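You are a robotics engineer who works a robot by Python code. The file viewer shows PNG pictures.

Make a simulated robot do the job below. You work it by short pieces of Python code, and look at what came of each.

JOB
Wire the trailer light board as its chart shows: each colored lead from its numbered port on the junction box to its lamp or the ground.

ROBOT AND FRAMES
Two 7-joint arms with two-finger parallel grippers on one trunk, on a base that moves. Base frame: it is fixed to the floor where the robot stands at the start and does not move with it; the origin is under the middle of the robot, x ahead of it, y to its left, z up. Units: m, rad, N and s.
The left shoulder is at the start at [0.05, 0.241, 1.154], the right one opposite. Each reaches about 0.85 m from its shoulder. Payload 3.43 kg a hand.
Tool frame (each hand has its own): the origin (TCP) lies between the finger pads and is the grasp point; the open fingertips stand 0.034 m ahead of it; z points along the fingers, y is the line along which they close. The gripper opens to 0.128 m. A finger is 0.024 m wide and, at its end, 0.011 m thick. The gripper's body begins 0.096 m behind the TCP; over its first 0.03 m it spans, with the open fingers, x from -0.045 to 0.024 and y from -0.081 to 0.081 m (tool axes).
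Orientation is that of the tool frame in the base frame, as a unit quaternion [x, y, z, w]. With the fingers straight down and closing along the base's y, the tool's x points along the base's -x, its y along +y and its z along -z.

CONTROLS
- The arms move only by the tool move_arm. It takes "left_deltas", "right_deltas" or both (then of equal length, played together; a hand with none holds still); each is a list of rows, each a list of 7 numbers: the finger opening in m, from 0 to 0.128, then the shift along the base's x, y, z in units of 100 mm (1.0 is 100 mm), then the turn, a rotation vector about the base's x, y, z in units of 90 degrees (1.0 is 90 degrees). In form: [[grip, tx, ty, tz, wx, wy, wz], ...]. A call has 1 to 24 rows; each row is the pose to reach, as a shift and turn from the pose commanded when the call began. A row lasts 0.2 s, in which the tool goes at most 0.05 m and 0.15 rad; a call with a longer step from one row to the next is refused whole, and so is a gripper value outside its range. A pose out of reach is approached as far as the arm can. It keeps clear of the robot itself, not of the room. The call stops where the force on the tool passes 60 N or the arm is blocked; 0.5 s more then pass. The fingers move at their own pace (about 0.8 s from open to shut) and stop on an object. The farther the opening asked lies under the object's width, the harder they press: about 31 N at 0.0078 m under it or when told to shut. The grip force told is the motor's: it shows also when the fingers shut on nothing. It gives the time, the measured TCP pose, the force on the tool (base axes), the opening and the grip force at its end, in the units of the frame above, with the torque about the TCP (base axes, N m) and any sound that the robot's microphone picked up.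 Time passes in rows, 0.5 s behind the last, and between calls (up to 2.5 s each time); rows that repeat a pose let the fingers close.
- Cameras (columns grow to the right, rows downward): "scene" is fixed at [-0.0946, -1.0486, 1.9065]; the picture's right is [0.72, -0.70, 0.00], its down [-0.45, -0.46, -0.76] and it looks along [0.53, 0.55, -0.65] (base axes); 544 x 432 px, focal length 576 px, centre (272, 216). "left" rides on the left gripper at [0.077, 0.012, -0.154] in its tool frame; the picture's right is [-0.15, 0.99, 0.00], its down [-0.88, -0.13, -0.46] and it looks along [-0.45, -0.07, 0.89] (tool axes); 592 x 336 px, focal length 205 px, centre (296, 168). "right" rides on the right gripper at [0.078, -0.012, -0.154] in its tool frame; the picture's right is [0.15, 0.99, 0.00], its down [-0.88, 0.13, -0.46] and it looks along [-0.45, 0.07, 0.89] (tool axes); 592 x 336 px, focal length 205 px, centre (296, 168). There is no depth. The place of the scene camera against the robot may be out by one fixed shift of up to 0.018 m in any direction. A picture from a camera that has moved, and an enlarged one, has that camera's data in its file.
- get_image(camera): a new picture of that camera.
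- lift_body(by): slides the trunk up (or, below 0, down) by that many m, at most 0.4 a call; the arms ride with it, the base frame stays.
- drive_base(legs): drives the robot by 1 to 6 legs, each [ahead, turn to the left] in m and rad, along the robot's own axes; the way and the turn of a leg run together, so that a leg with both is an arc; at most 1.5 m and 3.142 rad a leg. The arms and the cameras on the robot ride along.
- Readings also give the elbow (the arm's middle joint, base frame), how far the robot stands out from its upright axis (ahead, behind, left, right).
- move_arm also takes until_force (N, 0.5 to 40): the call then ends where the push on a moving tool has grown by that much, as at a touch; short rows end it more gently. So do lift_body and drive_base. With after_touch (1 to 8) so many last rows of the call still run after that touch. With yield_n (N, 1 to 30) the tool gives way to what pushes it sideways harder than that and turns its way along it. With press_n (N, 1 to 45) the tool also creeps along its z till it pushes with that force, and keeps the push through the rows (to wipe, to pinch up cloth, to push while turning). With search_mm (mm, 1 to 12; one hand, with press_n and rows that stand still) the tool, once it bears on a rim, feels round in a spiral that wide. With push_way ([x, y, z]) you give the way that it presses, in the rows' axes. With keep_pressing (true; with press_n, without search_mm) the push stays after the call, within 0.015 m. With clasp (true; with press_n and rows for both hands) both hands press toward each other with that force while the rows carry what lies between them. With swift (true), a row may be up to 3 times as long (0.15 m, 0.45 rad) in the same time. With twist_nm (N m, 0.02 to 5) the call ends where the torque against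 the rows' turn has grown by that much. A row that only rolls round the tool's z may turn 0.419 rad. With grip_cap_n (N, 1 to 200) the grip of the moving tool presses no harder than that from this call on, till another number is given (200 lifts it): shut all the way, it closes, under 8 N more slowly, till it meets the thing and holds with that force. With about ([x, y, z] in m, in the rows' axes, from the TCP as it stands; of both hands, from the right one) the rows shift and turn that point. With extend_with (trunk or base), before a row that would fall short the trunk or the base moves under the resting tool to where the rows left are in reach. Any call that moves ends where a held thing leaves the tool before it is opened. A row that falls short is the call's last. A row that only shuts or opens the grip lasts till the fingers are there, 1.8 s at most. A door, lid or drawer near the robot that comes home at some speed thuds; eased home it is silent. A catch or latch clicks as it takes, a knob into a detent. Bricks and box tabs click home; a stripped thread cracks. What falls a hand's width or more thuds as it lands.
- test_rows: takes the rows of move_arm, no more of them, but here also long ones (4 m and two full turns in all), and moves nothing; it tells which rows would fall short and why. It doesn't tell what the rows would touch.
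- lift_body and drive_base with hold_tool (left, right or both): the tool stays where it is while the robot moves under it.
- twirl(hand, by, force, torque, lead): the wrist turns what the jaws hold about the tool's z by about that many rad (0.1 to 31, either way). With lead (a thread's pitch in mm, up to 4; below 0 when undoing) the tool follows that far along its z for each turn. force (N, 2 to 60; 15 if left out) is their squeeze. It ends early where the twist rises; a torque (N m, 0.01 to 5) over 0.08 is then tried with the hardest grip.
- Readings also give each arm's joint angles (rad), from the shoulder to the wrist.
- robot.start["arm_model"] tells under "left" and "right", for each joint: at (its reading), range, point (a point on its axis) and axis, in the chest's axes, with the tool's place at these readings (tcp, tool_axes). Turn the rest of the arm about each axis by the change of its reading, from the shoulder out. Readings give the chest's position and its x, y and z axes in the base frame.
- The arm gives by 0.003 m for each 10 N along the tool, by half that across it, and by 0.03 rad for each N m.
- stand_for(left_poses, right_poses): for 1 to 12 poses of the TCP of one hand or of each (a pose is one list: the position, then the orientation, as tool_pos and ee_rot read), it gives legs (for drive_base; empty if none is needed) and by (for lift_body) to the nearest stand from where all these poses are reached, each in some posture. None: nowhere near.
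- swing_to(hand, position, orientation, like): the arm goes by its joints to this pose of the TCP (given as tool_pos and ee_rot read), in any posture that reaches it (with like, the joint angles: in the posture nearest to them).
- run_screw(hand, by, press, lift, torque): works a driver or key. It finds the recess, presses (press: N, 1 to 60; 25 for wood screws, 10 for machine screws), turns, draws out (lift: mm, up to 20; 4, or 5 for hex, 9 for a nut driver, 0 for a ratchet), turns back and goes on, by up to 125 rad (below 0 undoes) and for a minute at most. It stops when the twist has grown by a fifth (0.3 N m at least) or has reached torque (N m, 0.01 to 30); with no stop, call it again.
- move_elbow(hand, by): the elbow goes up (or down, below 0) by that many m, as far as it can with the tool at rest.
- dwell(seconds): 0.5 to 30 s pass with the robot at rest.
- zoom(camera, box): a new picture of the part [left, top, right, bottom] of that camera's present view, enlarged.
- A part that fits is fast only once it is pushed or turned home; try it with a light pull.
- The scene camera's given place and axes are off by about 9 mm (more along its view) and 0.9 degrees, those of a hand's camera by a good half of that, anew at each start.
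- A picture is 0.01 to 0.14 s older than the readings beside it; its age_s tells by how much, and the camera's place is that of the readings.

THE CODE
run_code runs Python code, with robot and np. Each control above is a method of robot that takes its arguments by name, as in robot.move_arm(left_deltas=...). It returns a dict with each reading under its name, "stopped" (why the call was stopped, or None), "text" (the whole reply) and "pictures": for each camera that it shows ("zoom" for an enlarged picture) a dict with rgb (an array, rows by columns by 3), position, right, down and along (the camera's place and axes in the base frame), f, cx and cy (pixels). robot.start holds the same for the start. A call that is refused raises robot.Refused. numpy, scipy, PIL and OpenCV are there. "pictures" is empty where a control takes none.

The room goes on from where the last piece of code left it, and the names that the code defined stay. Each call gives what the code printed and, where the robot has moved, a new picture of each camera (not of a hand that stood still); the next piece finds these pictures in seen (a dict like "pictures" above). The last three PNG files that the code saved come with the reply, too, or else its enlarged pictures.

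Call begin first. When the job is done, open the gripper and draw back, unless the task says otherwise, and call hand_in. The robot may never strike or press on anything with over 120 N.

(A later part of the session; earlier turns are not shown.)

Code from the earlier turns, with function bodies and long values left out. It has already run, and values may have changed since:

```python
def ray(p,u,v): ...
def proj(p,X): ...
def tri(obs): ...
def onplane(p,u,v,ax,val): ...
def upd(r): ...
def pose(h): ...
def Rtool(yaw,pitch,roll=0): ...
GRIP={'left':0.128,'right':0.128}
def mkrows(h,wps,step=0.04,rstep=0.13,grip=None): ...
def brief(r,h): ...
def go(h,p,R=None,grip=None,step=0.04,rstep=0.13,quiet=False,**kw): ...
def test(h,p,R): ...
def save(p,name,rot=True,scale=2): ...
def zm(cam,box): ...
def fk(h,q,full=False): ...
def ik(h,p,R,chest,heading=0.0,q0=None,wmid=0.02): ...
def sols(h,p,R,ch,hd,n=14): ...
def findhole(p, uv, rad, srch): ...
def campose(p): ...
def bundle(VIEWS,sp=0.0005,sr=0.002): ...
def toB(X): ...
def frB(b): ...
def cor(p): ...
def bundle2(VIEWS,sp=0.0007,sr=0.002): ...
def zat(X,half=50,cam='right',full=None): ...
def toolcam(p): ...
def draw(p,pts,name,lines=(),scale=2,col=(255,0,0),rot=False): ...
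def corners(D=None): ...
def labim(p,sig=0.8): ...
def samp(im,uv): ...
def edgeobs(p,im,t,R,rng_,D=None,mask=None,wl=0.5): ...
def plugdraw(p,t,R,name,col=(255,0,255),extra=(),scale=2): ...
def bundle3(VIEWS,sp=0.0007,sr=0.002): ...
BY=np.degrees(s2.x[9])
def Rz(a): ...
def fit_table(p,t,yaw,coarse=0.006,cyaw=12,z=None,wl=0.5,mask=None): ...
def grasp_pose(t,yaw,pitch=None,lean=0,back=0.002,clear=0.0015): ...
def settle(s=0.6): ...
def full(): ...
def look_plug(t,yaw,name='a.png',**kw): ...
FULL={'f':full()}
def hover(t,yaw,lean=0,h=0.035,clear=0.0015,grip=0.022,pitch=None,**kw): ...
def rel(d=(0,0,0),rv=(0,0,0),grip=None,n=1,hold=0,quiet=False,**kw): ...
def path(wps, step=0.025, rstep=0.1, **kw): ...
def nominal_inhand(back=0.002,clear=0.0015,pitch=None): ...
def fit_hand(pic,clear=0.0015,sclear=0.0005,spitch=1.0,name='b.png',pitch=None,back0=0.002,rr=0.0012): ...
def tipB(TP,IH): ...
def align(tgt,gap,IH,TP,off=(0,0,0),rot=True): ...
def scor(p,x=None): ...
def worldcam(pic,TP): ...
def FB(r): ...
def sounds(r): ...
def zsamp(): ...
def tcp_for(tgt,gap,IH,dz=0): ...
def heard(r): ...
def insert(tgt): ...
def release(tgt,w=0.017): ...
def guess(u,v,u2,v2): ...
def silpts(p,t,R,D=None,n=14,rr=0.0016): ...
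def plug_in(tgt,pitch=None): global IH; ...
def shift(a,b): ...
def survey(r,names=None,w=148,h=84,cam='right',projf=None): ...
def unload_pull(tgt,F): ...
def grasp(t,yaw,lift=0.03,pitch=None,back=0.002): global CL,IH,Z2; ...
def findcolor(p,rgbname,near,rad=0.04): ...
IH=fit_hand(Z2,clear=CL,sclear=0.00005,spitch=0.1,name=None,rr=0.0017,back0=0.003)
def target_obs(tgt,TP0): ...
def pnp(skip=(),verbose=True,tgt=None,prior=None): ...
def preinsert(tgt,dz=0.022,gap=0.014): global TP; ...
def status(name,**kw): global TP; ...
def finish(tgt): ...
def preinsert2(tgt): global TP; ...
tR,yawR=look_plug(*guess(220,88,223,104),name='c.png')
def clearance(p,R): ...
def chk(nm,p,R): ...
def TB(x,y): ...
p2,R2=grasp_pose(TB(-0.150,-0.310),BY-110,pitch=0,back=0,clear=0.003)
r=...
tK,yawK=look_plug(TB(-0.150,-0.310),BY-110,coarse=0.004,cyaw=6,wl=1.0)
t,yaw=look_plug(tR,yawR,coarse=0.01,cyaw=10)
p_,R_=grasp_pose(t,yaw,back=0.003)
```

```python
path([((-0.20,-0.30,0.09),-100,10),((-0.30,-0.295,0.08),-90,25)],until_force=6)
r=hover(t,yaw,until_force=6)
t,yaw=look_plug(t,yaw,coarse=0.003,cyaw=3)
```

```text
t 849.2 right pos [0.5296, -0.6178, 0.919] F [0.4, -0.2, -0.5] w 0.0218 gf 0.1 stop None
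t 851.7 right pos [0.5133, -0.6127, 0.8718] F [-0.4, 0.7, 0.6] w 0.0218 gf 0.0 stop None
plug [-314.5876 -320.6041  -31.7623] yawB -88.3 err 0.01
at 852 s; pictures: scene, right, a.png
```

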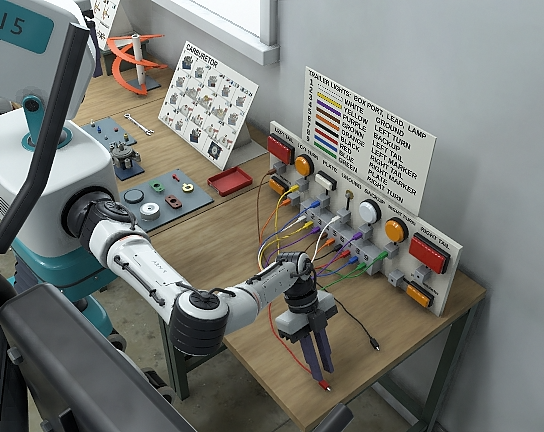

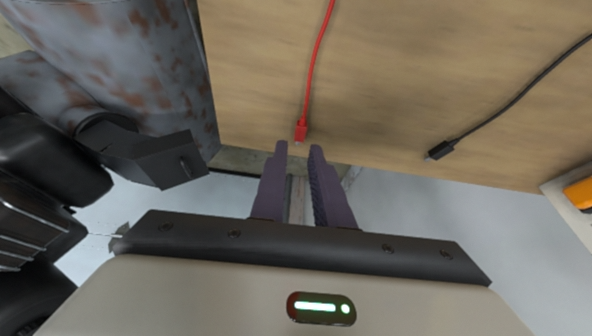

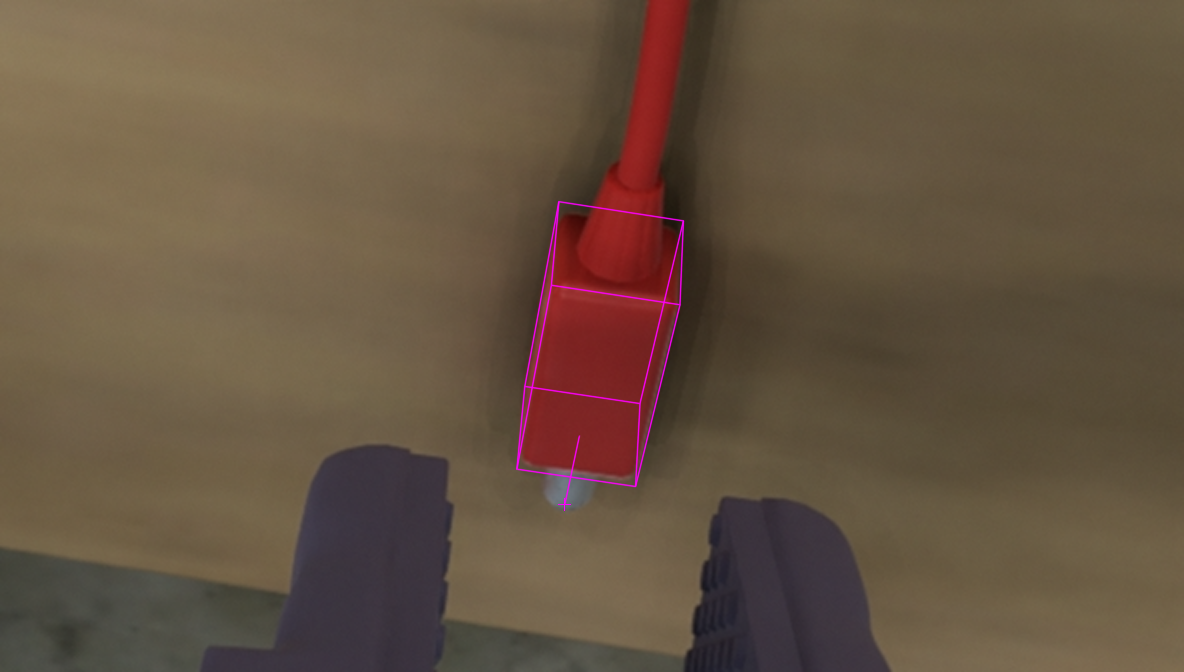

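```python
ok=grasp(t,yaw,back=0.003); print(ok,IH)
```

```text
touch 5 [ 0.4 -0.2  2. ] [-0.3859 -0.4904]
shift 6.0 clear 1.41 [-0.2 -0.1 -0.4]
t 862.4 right pos [0.5155, -0.6139, 0.8662] F [0.4, 0.0, -0.5] w 0.0106 gf 30.6 stop None
inhand back 1.8 clear 1.4 dpitch 0.0 res [ 0.5  0.3  0.1 -0.3  0.1  0.5  0.6  0.2  0.  -0.2  0.4]
True (array([-0.0113,  0.    ,  0.0398]), Rotation.from_matrix(array([[-0.9062, -0.    , -0.4228],
                            [ 0.    ,  1.    , -0.    ],
                            [ 0.4228,  0.    , -0.9062]])))
at 862 s; pictures: scene, right, b.png
```

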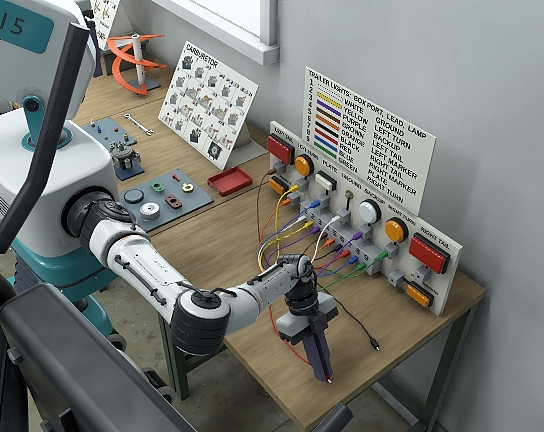

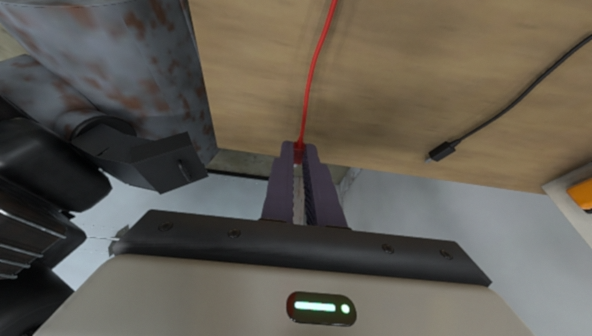

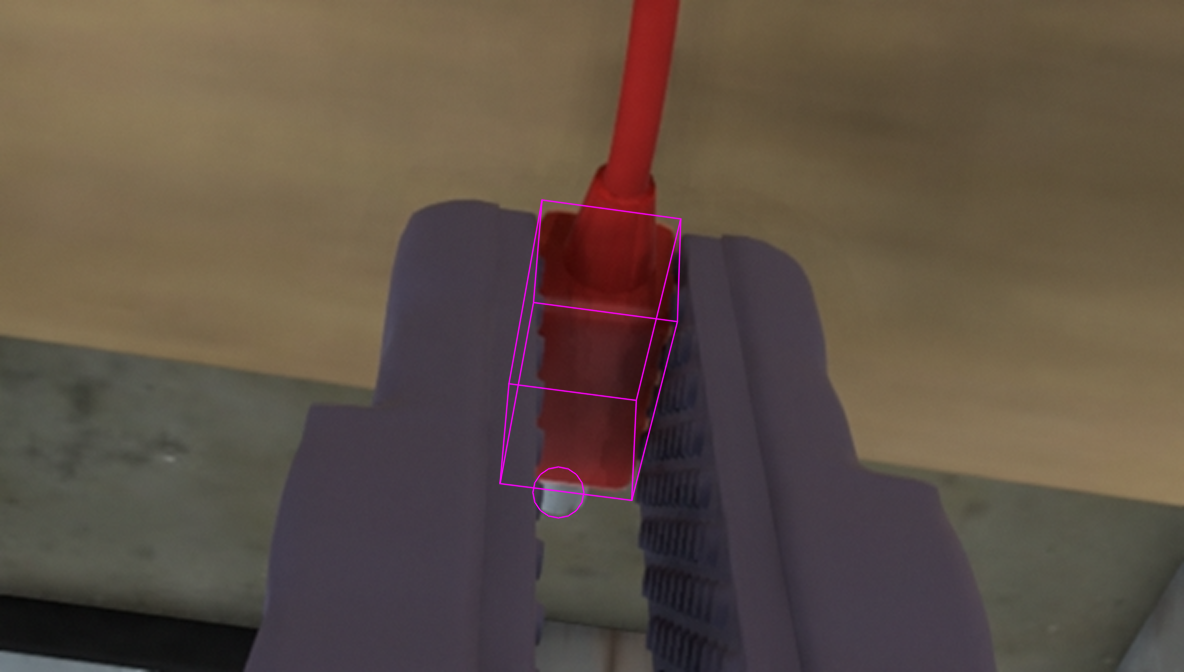

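```python
p_,R_=tcp_for('RM',-0.010,IH); chk('RM in',p_,R_); print(toB(p_)*1000)
r=path([((-0.29,-0.28,0.07),-85,25),((-0.25,-0.255,0.10),-65,25),((-0.17,-0.235,0.115),-35,25),((-0.11,-0.222,0.10),0,25)],until_force=5)
FULL['f']=full(); save(FULL['f'],'c.png',True,2)
```

```text
RM in [ 1.14  1.06 -1.13  1.08  1.33 -1.08  0.08] 0.0 0.0
   rail [ -28. -271.  133.] lowest 110.0
   cam [-126. -245.  141.] lowest 118.0
   wrist [ -43. -219.  208.] lowest 166.0
[ -15.0144 -205.       33.2936]
t 874.3 right pos [0.7259, -0.5661, 0.9379] F [0.0, -1.1, 0.5] w 0.0106 gf 31.3 stop None
at 874 s; pictures: scene, right, c.png
```

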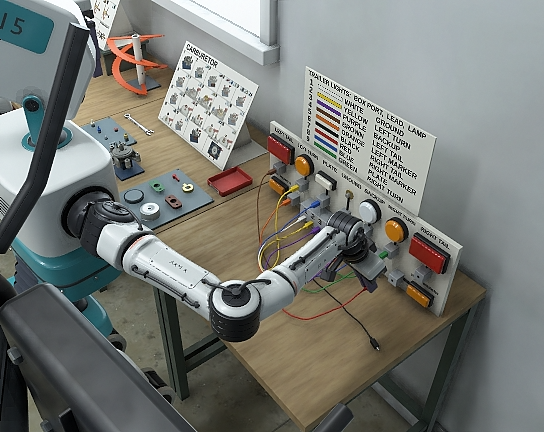

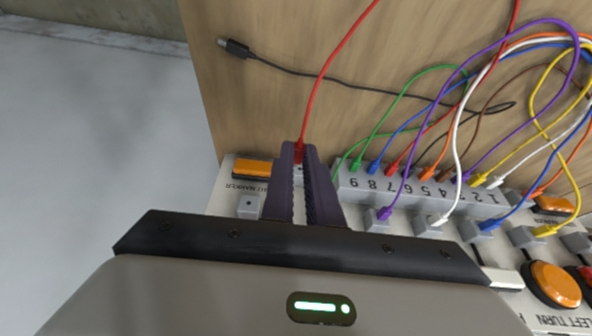

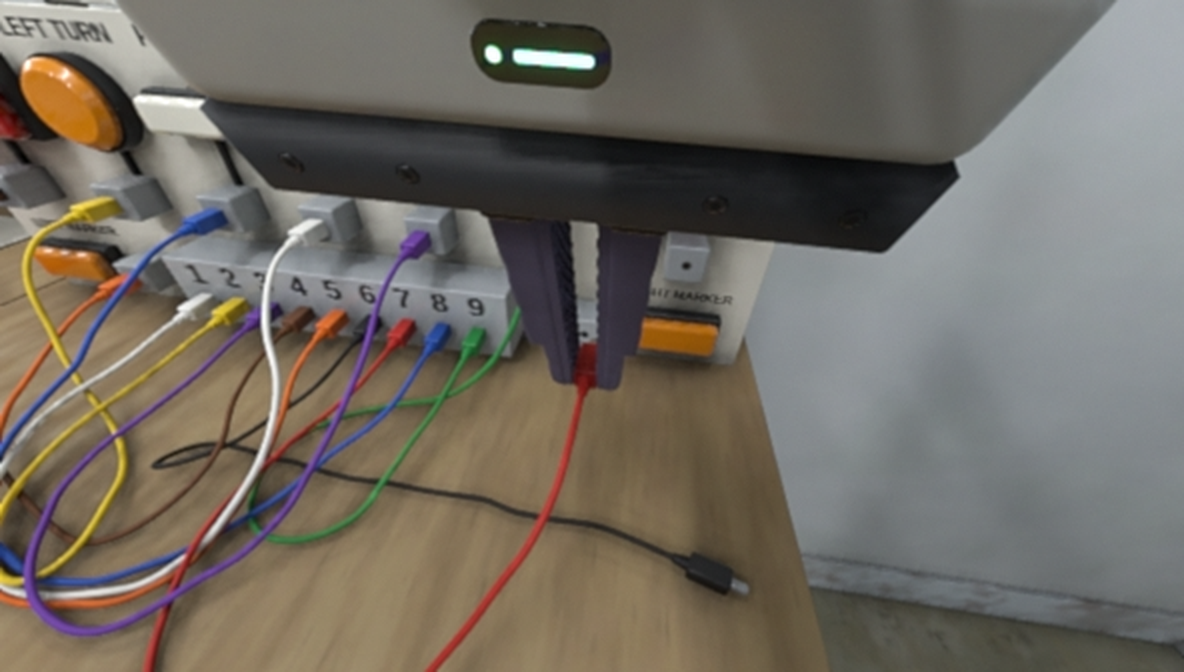

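```python
r=path([((-0.07,-0.212,0.065),0,25)],step=0.015,until_force=4)
e=preinsert2('RM'); print(e)
FULL['f']=full(); save(FULL['f'],'c.png',True,2)
```

```text
t 877.0 right pos [0.7681, -0.5611, 0.9033] F [0.3, 0.8, -0.3] w 0.0106 gf 31.3 stop None
[0.2 0.2 0. ]
target hole: shift px [-2.3 -0.5] scale 1.099 n 18 score 61
pnp ['RM'] d [ 0.   0.4  0.   0.2 -0.1  0.2] sd [0.41 0.16 0.33] maxres 0.15
tip-hole mm [-8.69  0.56  0.43] rot deg [ 0.24 -0.32 -0.3 ]
t 881.0 right pos [0.806, -0.5601, 0.8711] F [0.4, -0.8, -1.1] w 0.0106 gf 31.0 stop None
target hole: shift px [-0.2 -0.2] scale 1.134 n 24 score 56
pnp ['RM'] d [ 0.  0.  0.  0. -0.  0.] sd [0.41 0.15 0.33] maxres 0.02
tip-hole mm [-7.15 -0.18 -0.52] rot deg [0.09 0.39 0.14]
inhand back 1.7 clear 1.4 dpitch 0.0 res [0.3 0.5 0.5 0.3 0.5 0.7 0.5 0.3 0.5 0.3 1.1]
[-7.1459 -0.1834 -0.5169]
at 882 s; pictures: scene, right, b.png, c.png
```

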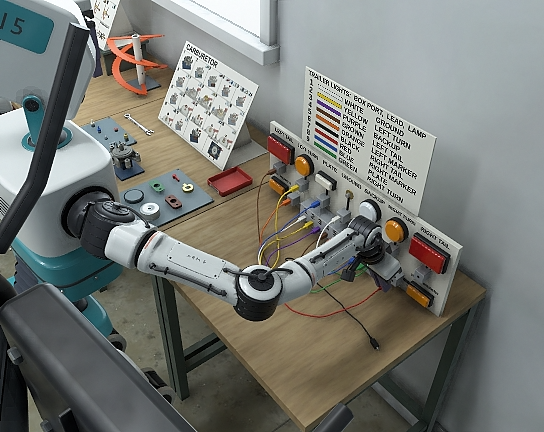

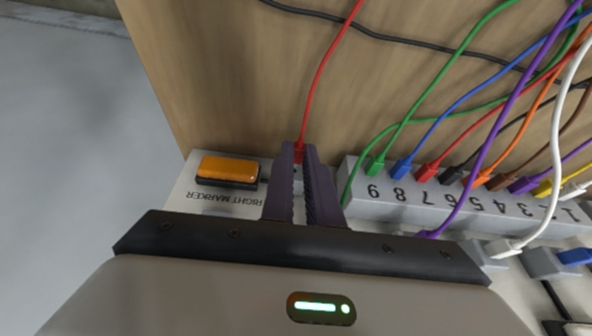

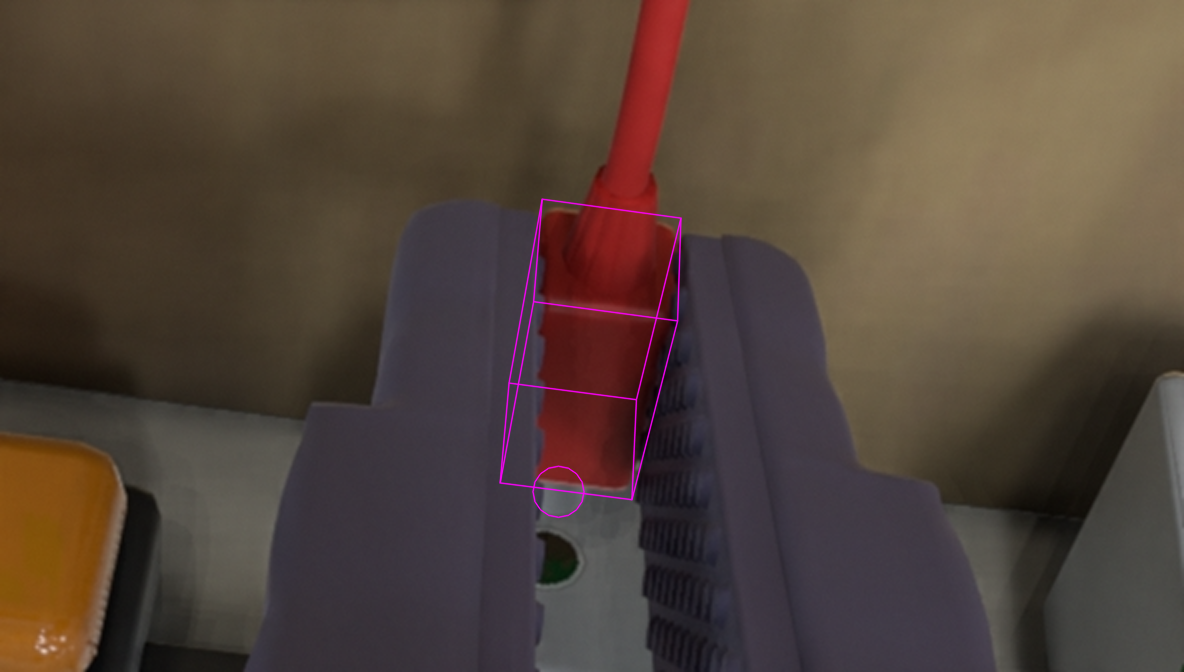

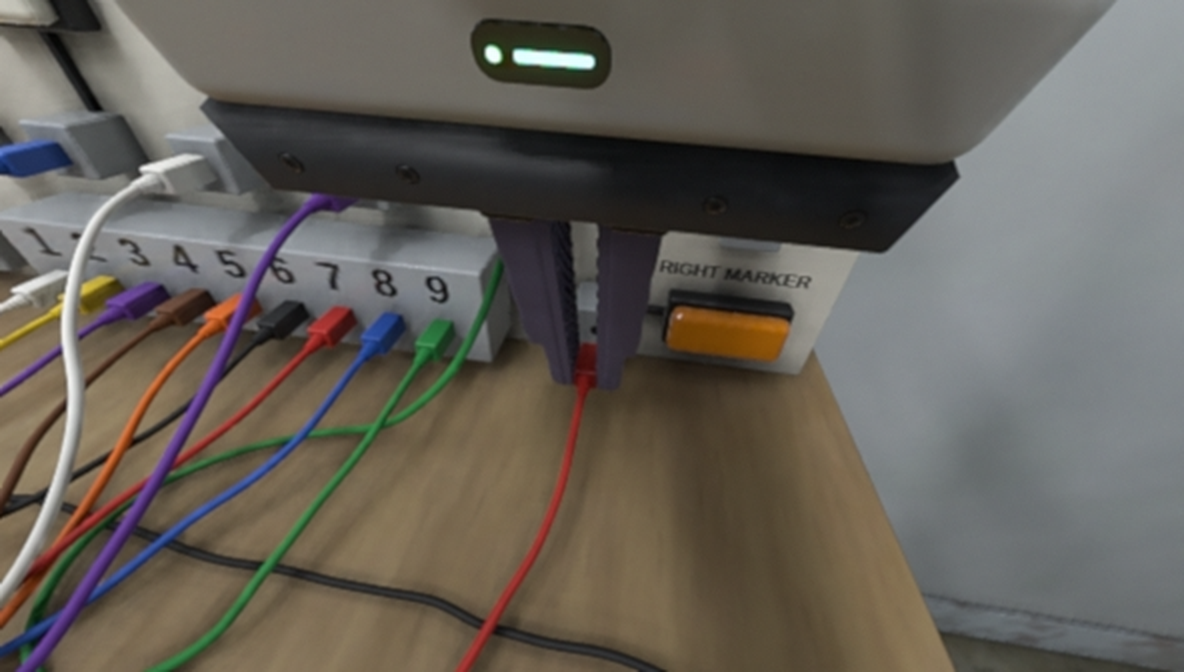

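```python
if np.abs(e[1:]).max()<1.0 and abs(e[0]+7)<1.5: print(finish('RM'))
```

```text
t 882.4 right pos [0.8101, -0.5587, 0.8725] F [-0.4, 0.8, 0.2] w 0.0106 gf 30.5 stop None
(0.0, (-0.3, 0.0, 0.5))
(1.5, (-0.3, -0.6, 0.4))
(3.0, (-0.3, 0.0, -0.3))
(4.5, (-2.7, 1.2, -1.6))
(6.0, (-3.8, 0.8, 0.5))
(7.5, (-4.7, 0.9, -0.8))
(9.0, (-5.9, 1.2, 0.2))
(10.5, (-7.9, 0.4, 0.2))
(12.0, (-10.5, 0.6, 2.0))
(13.5, (-8.1, 0.8, -0.1), 'heard: snap')
(15.0, (-8.3, 0.9, -0.1))
(16.5, (-10.2, 1.6, 0.4))
(18.0, (-14.5, 1.4, 1.0))
snap True
[-3.   0.9 -2.3] []
[-0.5  0.6 -2.4] []
[ 1.9 -0.4 -2.2] []
pnp [] d [0. 0. 0. 0. 0. 0.] sd [0.8 0.8 0.8] maxres None
tip-hole mm [10.89 -0.67 -0.21] rot deg [ 0.21 -0.32  0.27]
open [ 0.5 -0.4 -0.9] 0.0168 []
t 900.9 right pos [0.7778, -0.5559, 0.9512] F [0.2, -0.3, 0.8] w 0.0168 gf 0.1 stop None
[]
True
at 901 s; pictures: scene, right, a.png, c.png
```

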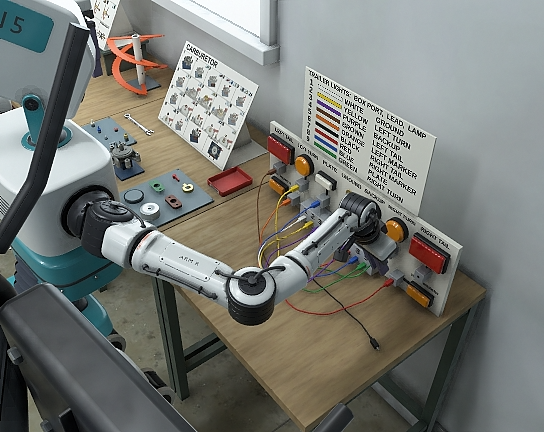

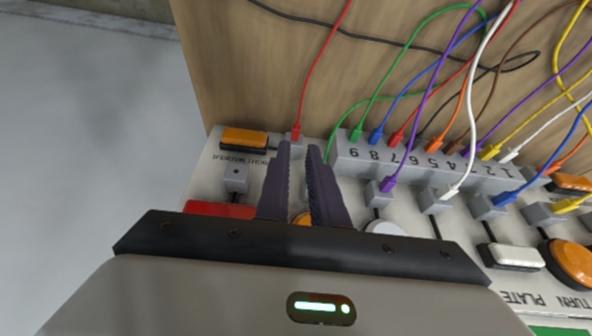

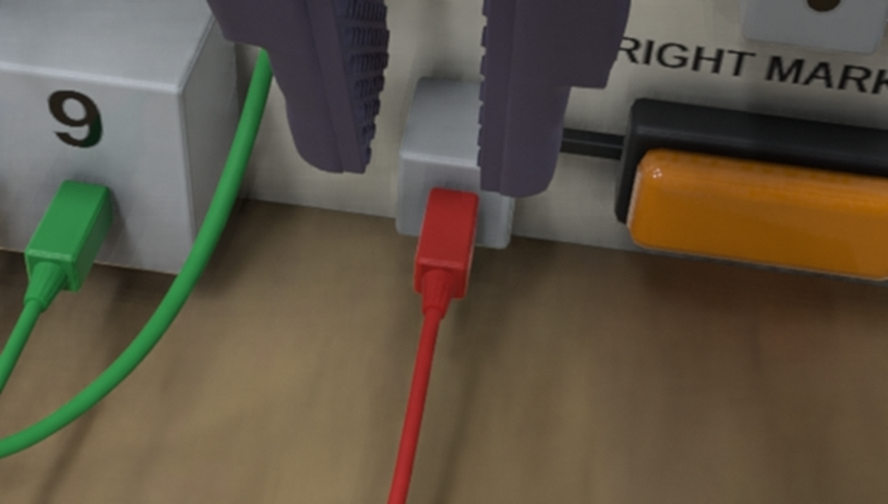

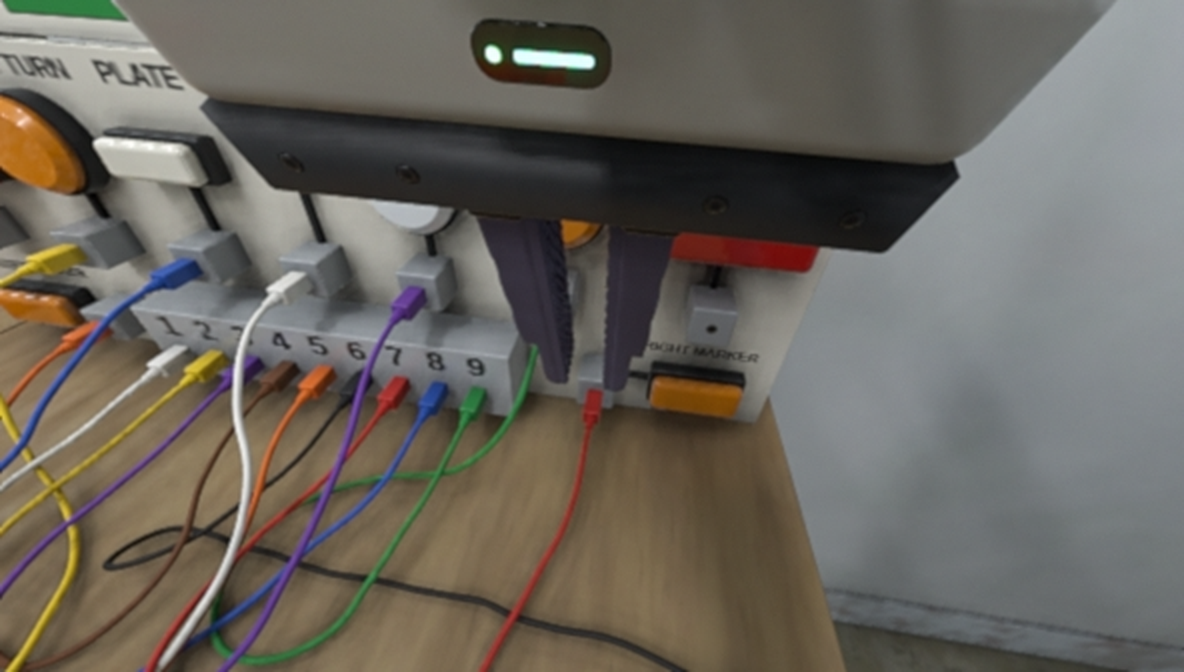

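```python
GRIP['right']=0.022
r=path([((-0.11,-0.23,0.13),0,25),((-0.16,-0.27,0.11),-55,25),((-0.155,-0.285,0.08),-105,25)],until_force=6)
settle(); FULL['f']=full()
t,yaw=look_plug(tK,yawK,coarse=0.006,cyaw=8,wl=1.0)
p_,R_=grasp_pose(t,yaw,back=0.003); chk('black',p_,R_)
save(FULL['f'],'c.png',True,2)
```

```text
t 909.0 right pos [0.677, -0.6241, 0.9196] F [-0.6, -0.9, -0.5] w 0.0217 gf 0.0 stop None
plug [-148.4881 -311.3348  -31.7623] yawB -105.2 err 0.39
black [ 1.28  1.06 -1.5   1.09  1.13 -1.52  2.02] 0.0 0.0
   rail [ -54. -215.  134.] lowest 76.0
   cam [ -83. -109.  134.] lowest 85.0
   wrist [ -61. -164.  245.] lowest 133.0
at 910 s; pictures: scene, right, a.png, c.png
```

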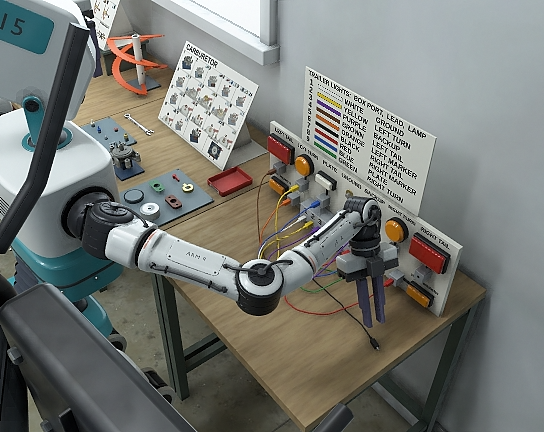

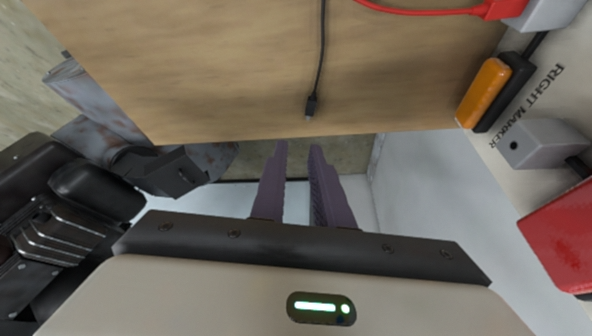

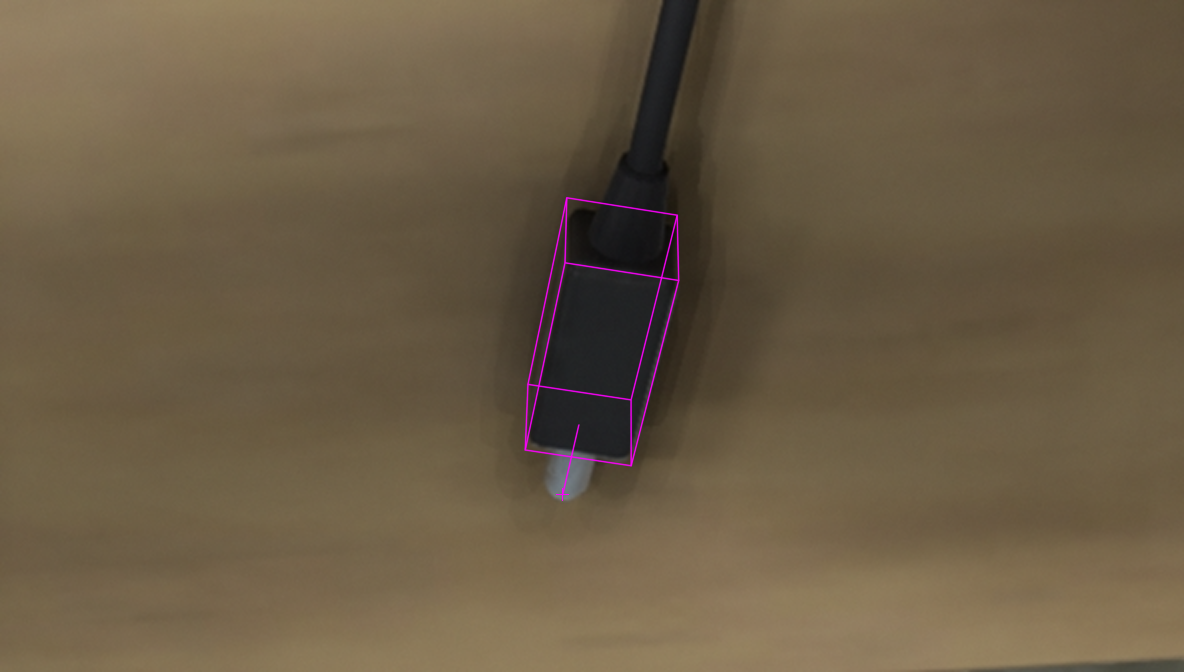

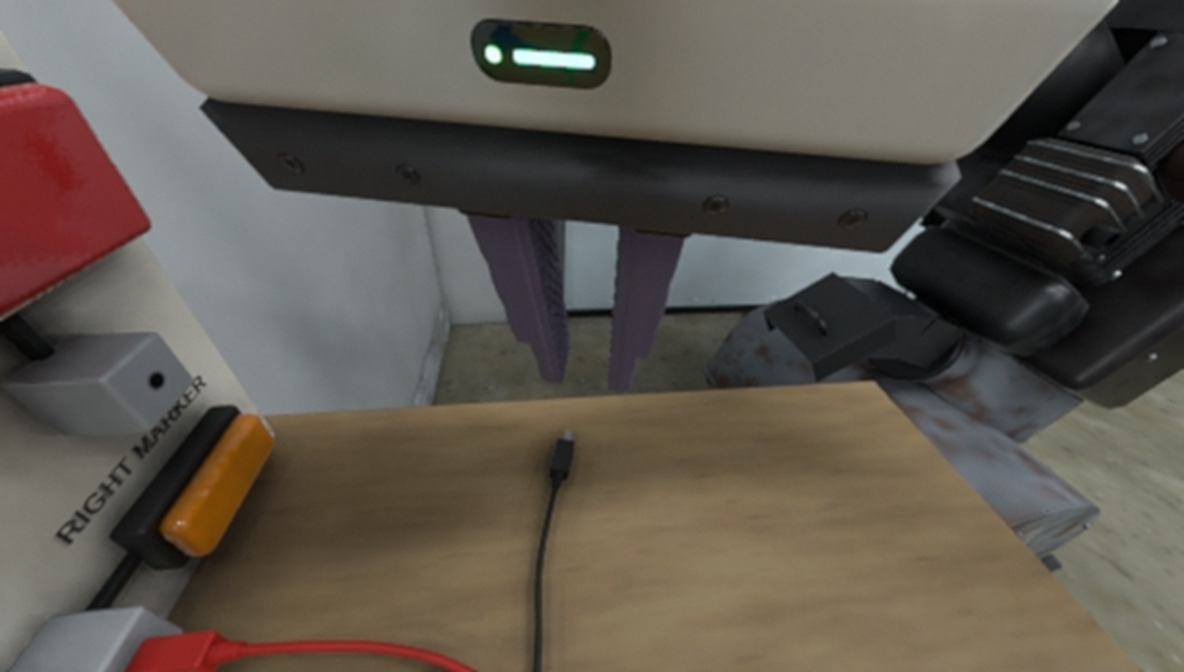

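```python
r=hover(t,yaw,until_force=5)
t,yaw=look_plug(t,yaw,coarse=0.003,cyaw=3,wl=1.0)
```

```text
t 911.9 right pos [0.6879, -0.6258, 0.8725] F [0.8, -0.2, -0.1] w 0.0217 gf 0.0 stop None
plug [-148.21   -309.887   -31.7623] yawB -103.9 err 0.79
at 913 s; pictures: scene, right, a.png
```

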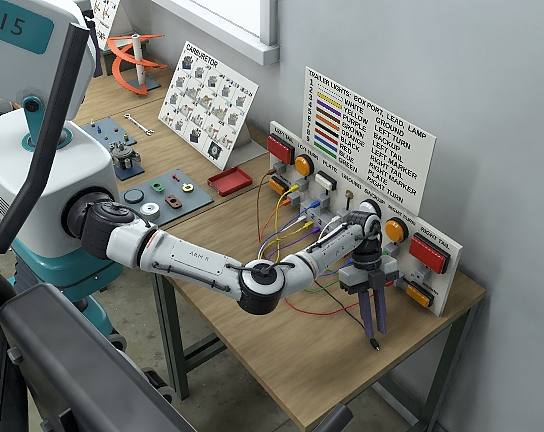

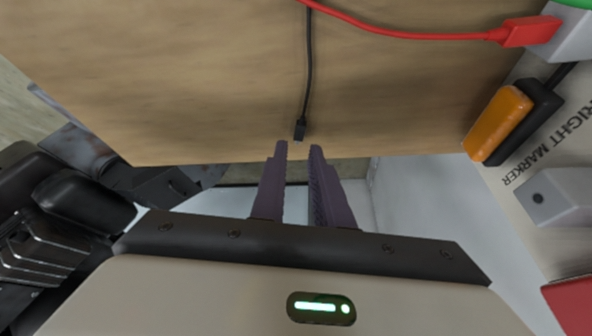

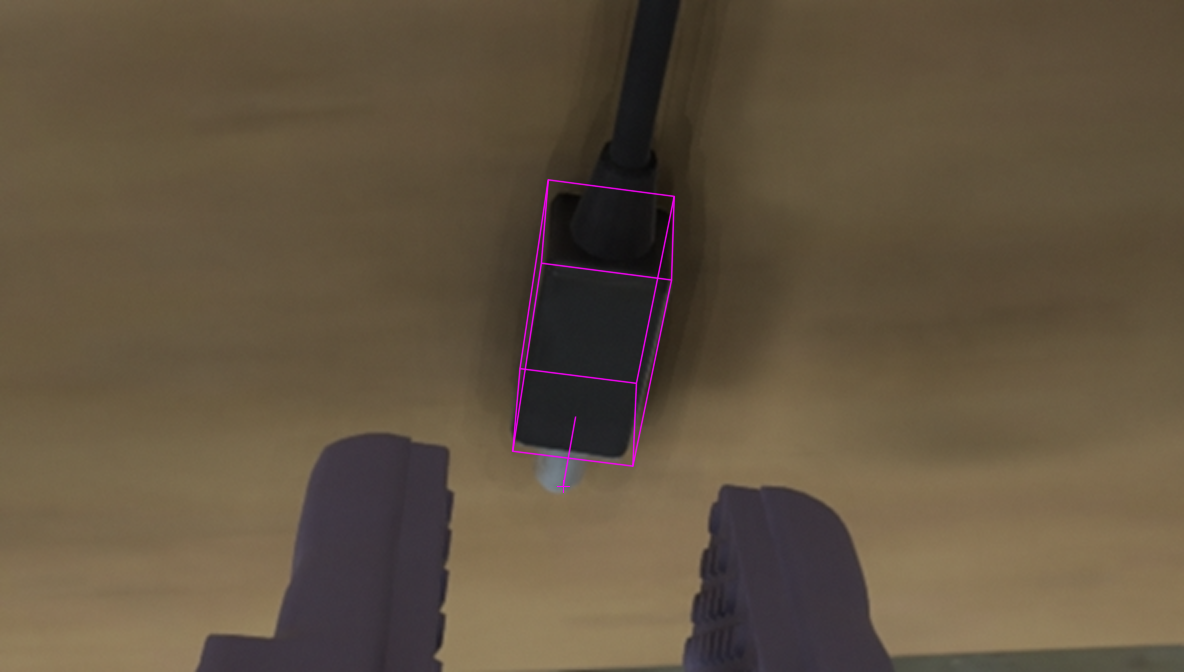

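```python
yaw-=1.0
ok=grasp(t,yaw,back=0.003); print(ok,IH[0])
p_,R_=tcp_for('RTAIL',-0.010,IH); chk('RTAIL in',p_,R_); print(toB(p_)*1000)
```

```text
touch 3 [-0.3 -0.5  2.6] [-0.7859 -0.5272]
shift 2.8 clear 0.65 [ 0.2  0.2 -0.1]
t 920.8 right pos [0.6899, -0.6243, 0.8674] F [-0.4, 0.2, -0.8] w 0.0108 gf 30.7 stop None
inhand back 3.4 clear 0.7 dpitch 0.0 res [1.3 0.7 0.9 0.7 0.7 1.1 0.7 0.5 0.5 1.3 1.7]
True [-0.0131  0.      0.0398]
RTAIL in [ 1.31  1.07 -1.12  0.86  1.4  -1.23 -0.17] 0.0 0.0
   rail [ -30. -341.  204.] lowest 181.0
   cam [-128. -315.  213.] lowest 189.0
   wrist [ -45. -289.  279.] lowest 237.0
[ -16.6826 -275.      104.5383]
at 921 s; pictures: scene, right, b.png
```

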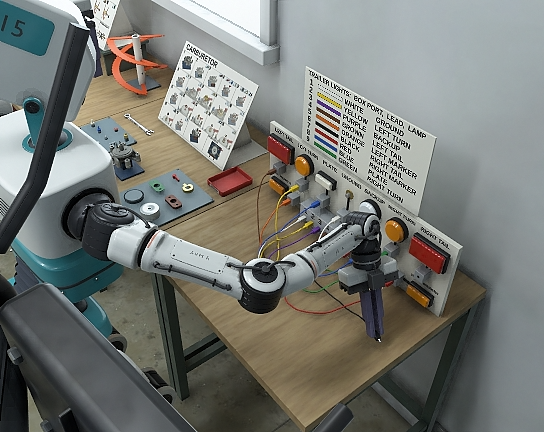

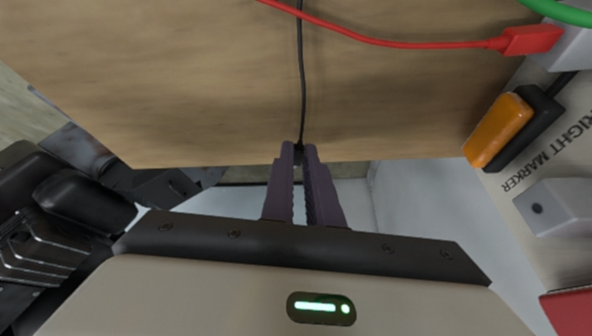

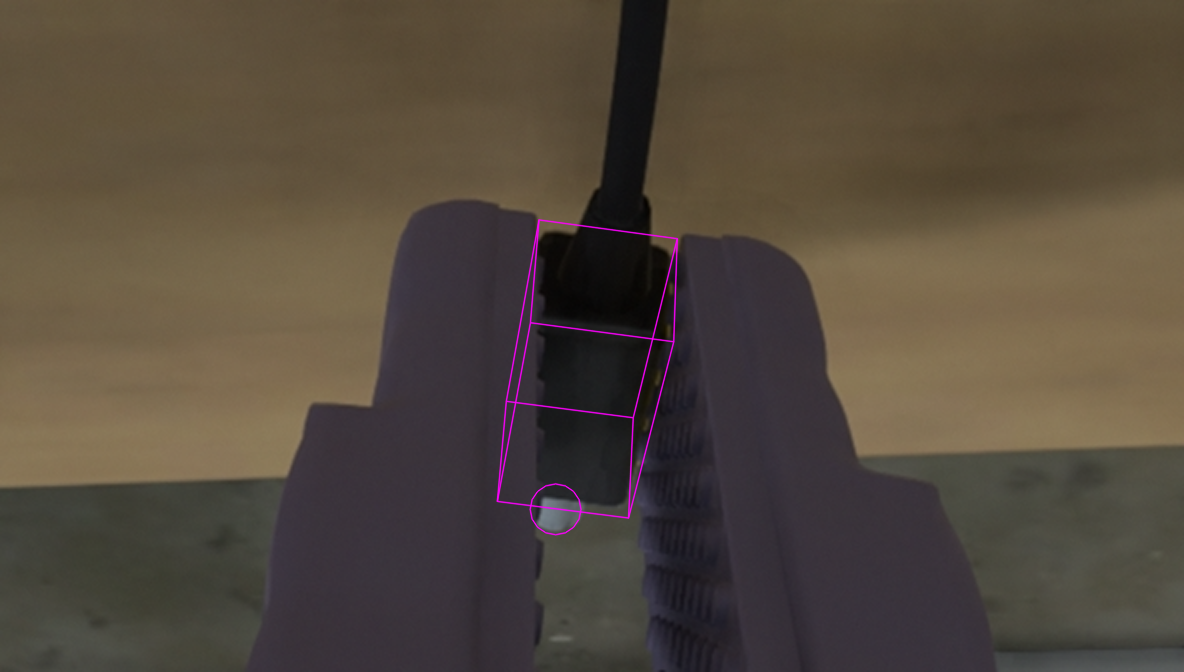

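```python
r=path([((-0.15,-0.283,0.06),-95,25),((-0.145,-0.28,0.085),-55,25),((-0.12,-0.277,0.11),-15,25),((-0.075,-0.275,0.118),0,25)],step=0.02,until_force=4)
settle(); FULL['f']=full(); save(FULL['f'],'c.png',True,2)
```

```text
t 928.8 right pos [0.757, -0.6237, 0.955] F [-0.3, 0.6, -0.1] w 0.0108 gf 31.0 stop None
at 929 s; pictures: scene, right, c.png
```

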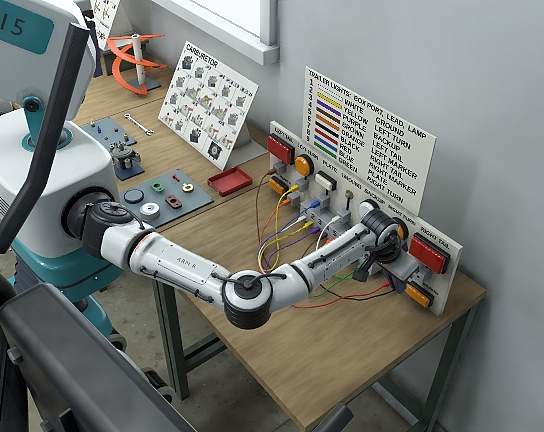

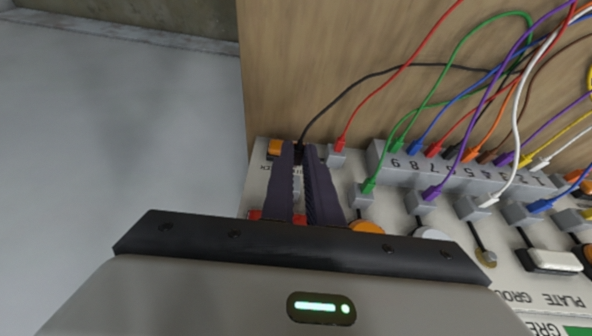

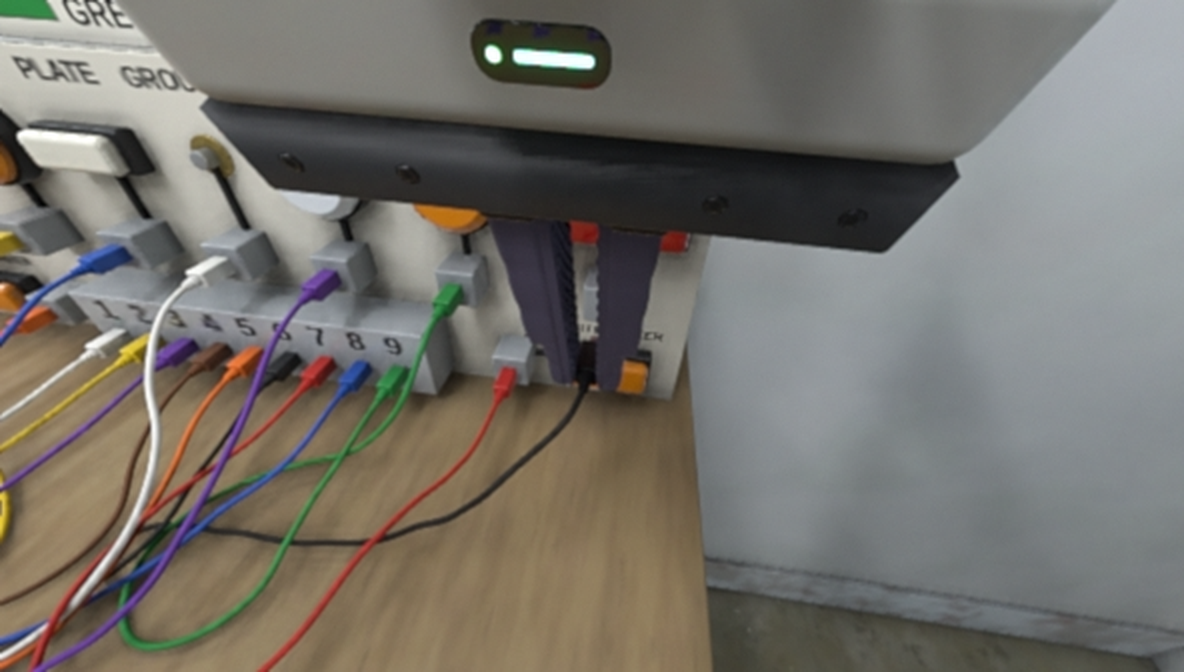

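```python
r=path([((-0.05,-0.275,0.113),0,25)],step=0.012,until_force=4)
e=preinsert2('RTAIL'); print(e)
FULL['f']=full(); save(FULL['f'],'c.png',True,2)
```

```text
t 930.8 right pos [0.7792, -0.6271, 0.9515] F [0.9, 0.9, 0.0] w 0.0108 gf 30.8 stop None
[-0.1 -0.1 -0.3]
target not seen 16.147022
pnp [] d [0. 0. 0. 0. 0. 0.] sd [0.5 0.5 0.5] maxres None
tip-hole mm [-8.97  1.14  0.15] rot deg [-0.13 -0.07  0.19]
t 934.2 right pos [0.797, -0.6286, 0.943] F [-0.6, -0.2, -0.6] w 0.0108 gf 30.9 stop None
target hole: shift px [-2.9 -0.2] scale 1.118 n 22 score 55
pnp ['RTAIL'] d [ 0.   0.5  0.   0.2 -0.   0.3] sd [0.41 0.16 0.33] maxres 0.17
tip-hole mm [-6.88  0.03  0.47] rot deg [-0.09  0.02 -0.49]
inhand back 3.3 clear 0.7 dpitch 0.0 res [0.9 1.1 0.9 0.9 0.7 1.1 1.1 0.7 0.5 1.1 1.7]
[-6.8843  0.0321  0.4698]
at 935 s; pictures: scene, right, b.png, c.png
```

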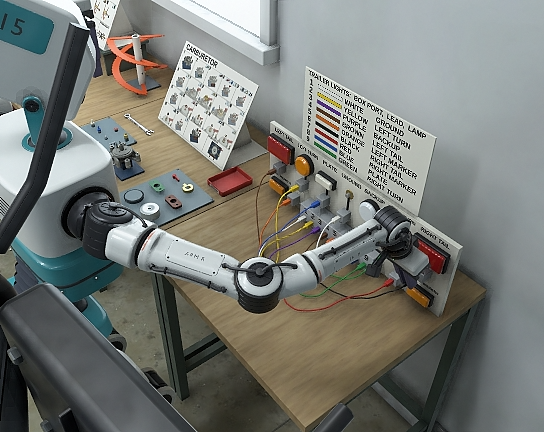

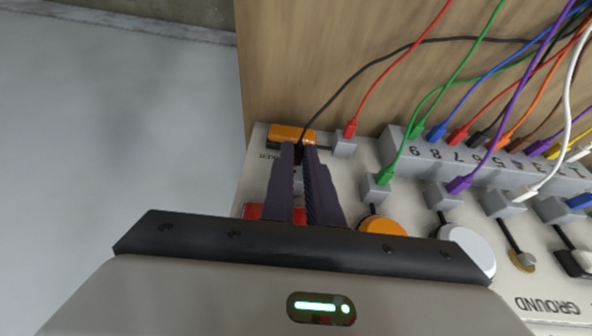

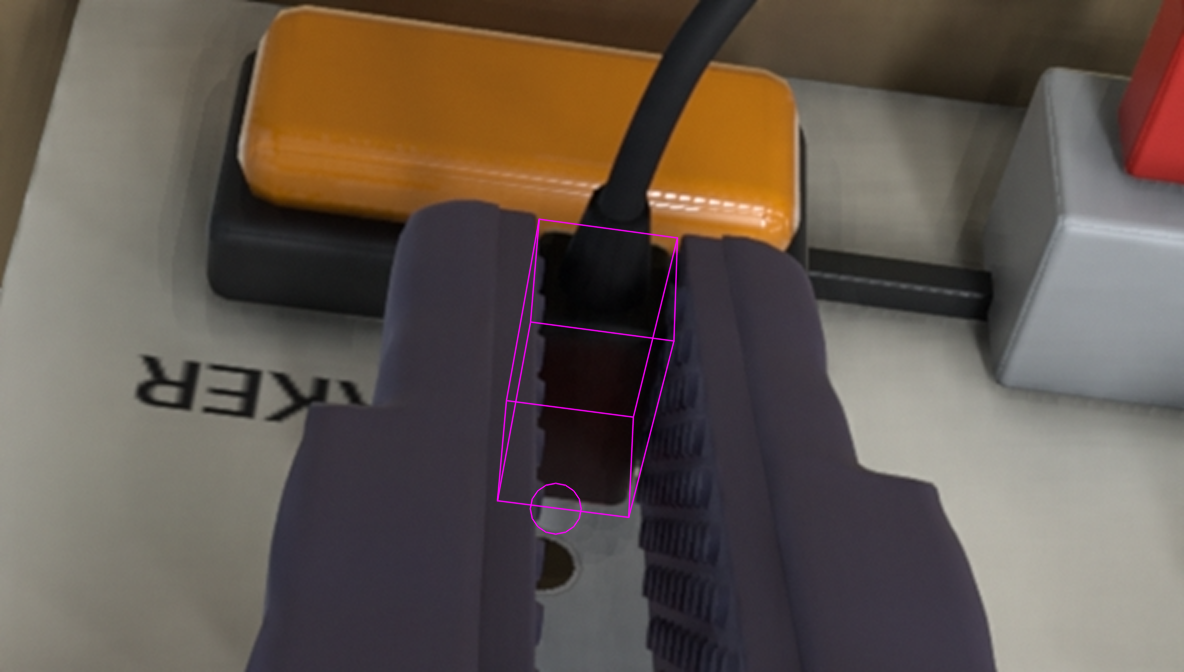

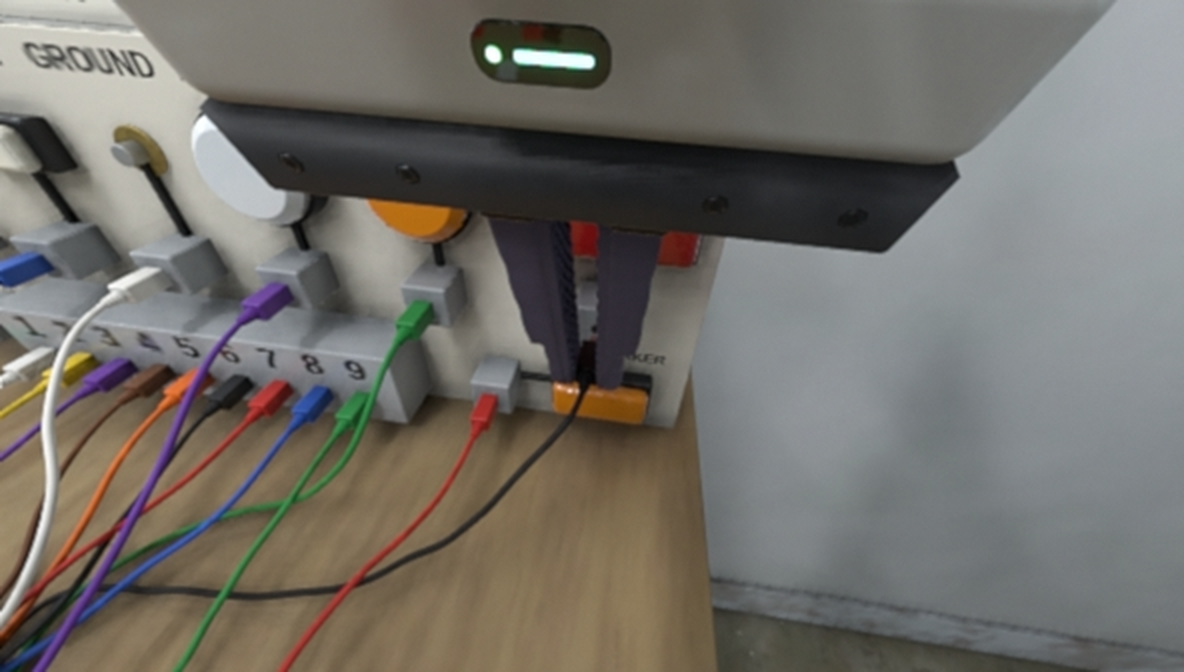

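```python
if np.abs(e[1:]).max()<1.0 and abs(e[0]+7)<1.5: print(finish('RTAIL'))
```

```text
t 935.7 right pos [0.8025, -0.6276, 0.9432] F [0.0, 0.5, 0.1] w 0.0108 gf 31.5 stop None
(0.0, (-0.0, 0.4, 0.4))
(1.5, (-1.5, 0.2, 1.0))
(3.0, (-2.2, -0.2, 0.4))
(4.5, (-4.0, 0.0, 0.3))
(6.0, (-5.3, 0.2, 0.8))
(7.5, (-6.8, 1.8, 0.6))
(9.0, (-8.3, 1.0, 0.5))
(10.5, (-10.0, 0.7, 1.4))
(12.0, (-8.2, -0.2, 0.8))
(13.5, (-8.1, -0.1, 1.0), 'heard: snap')
(15.0, (-11.0, 1.2, 1.5))
(16.5, (-13.8, 1.8, 0.1))
snap True
[-2.1 -2.1 -1.8] []
[-2.1 -1.8 -2.1] []
[ 2.4 -2.7 -3. ] []
pnp [] d [0. 0. 0. 0. 0. 0.] sd [0.8 0.8 0.8] maxres None
tip-hole mm [ 9.47 -0.29  0.14] rot deg [0.13 0.06 0.02]
open [ 0.5 -1.1 -1. ] 0.0169 []
t 953.2 right pos [0.7689, -0.6245, 1.0258] F [0.6, -0.5, 0.4] w 0.0169 gf 0.0 stop None
[]
True
at 953 s; pictures: scene, right, a.png, c.png
```

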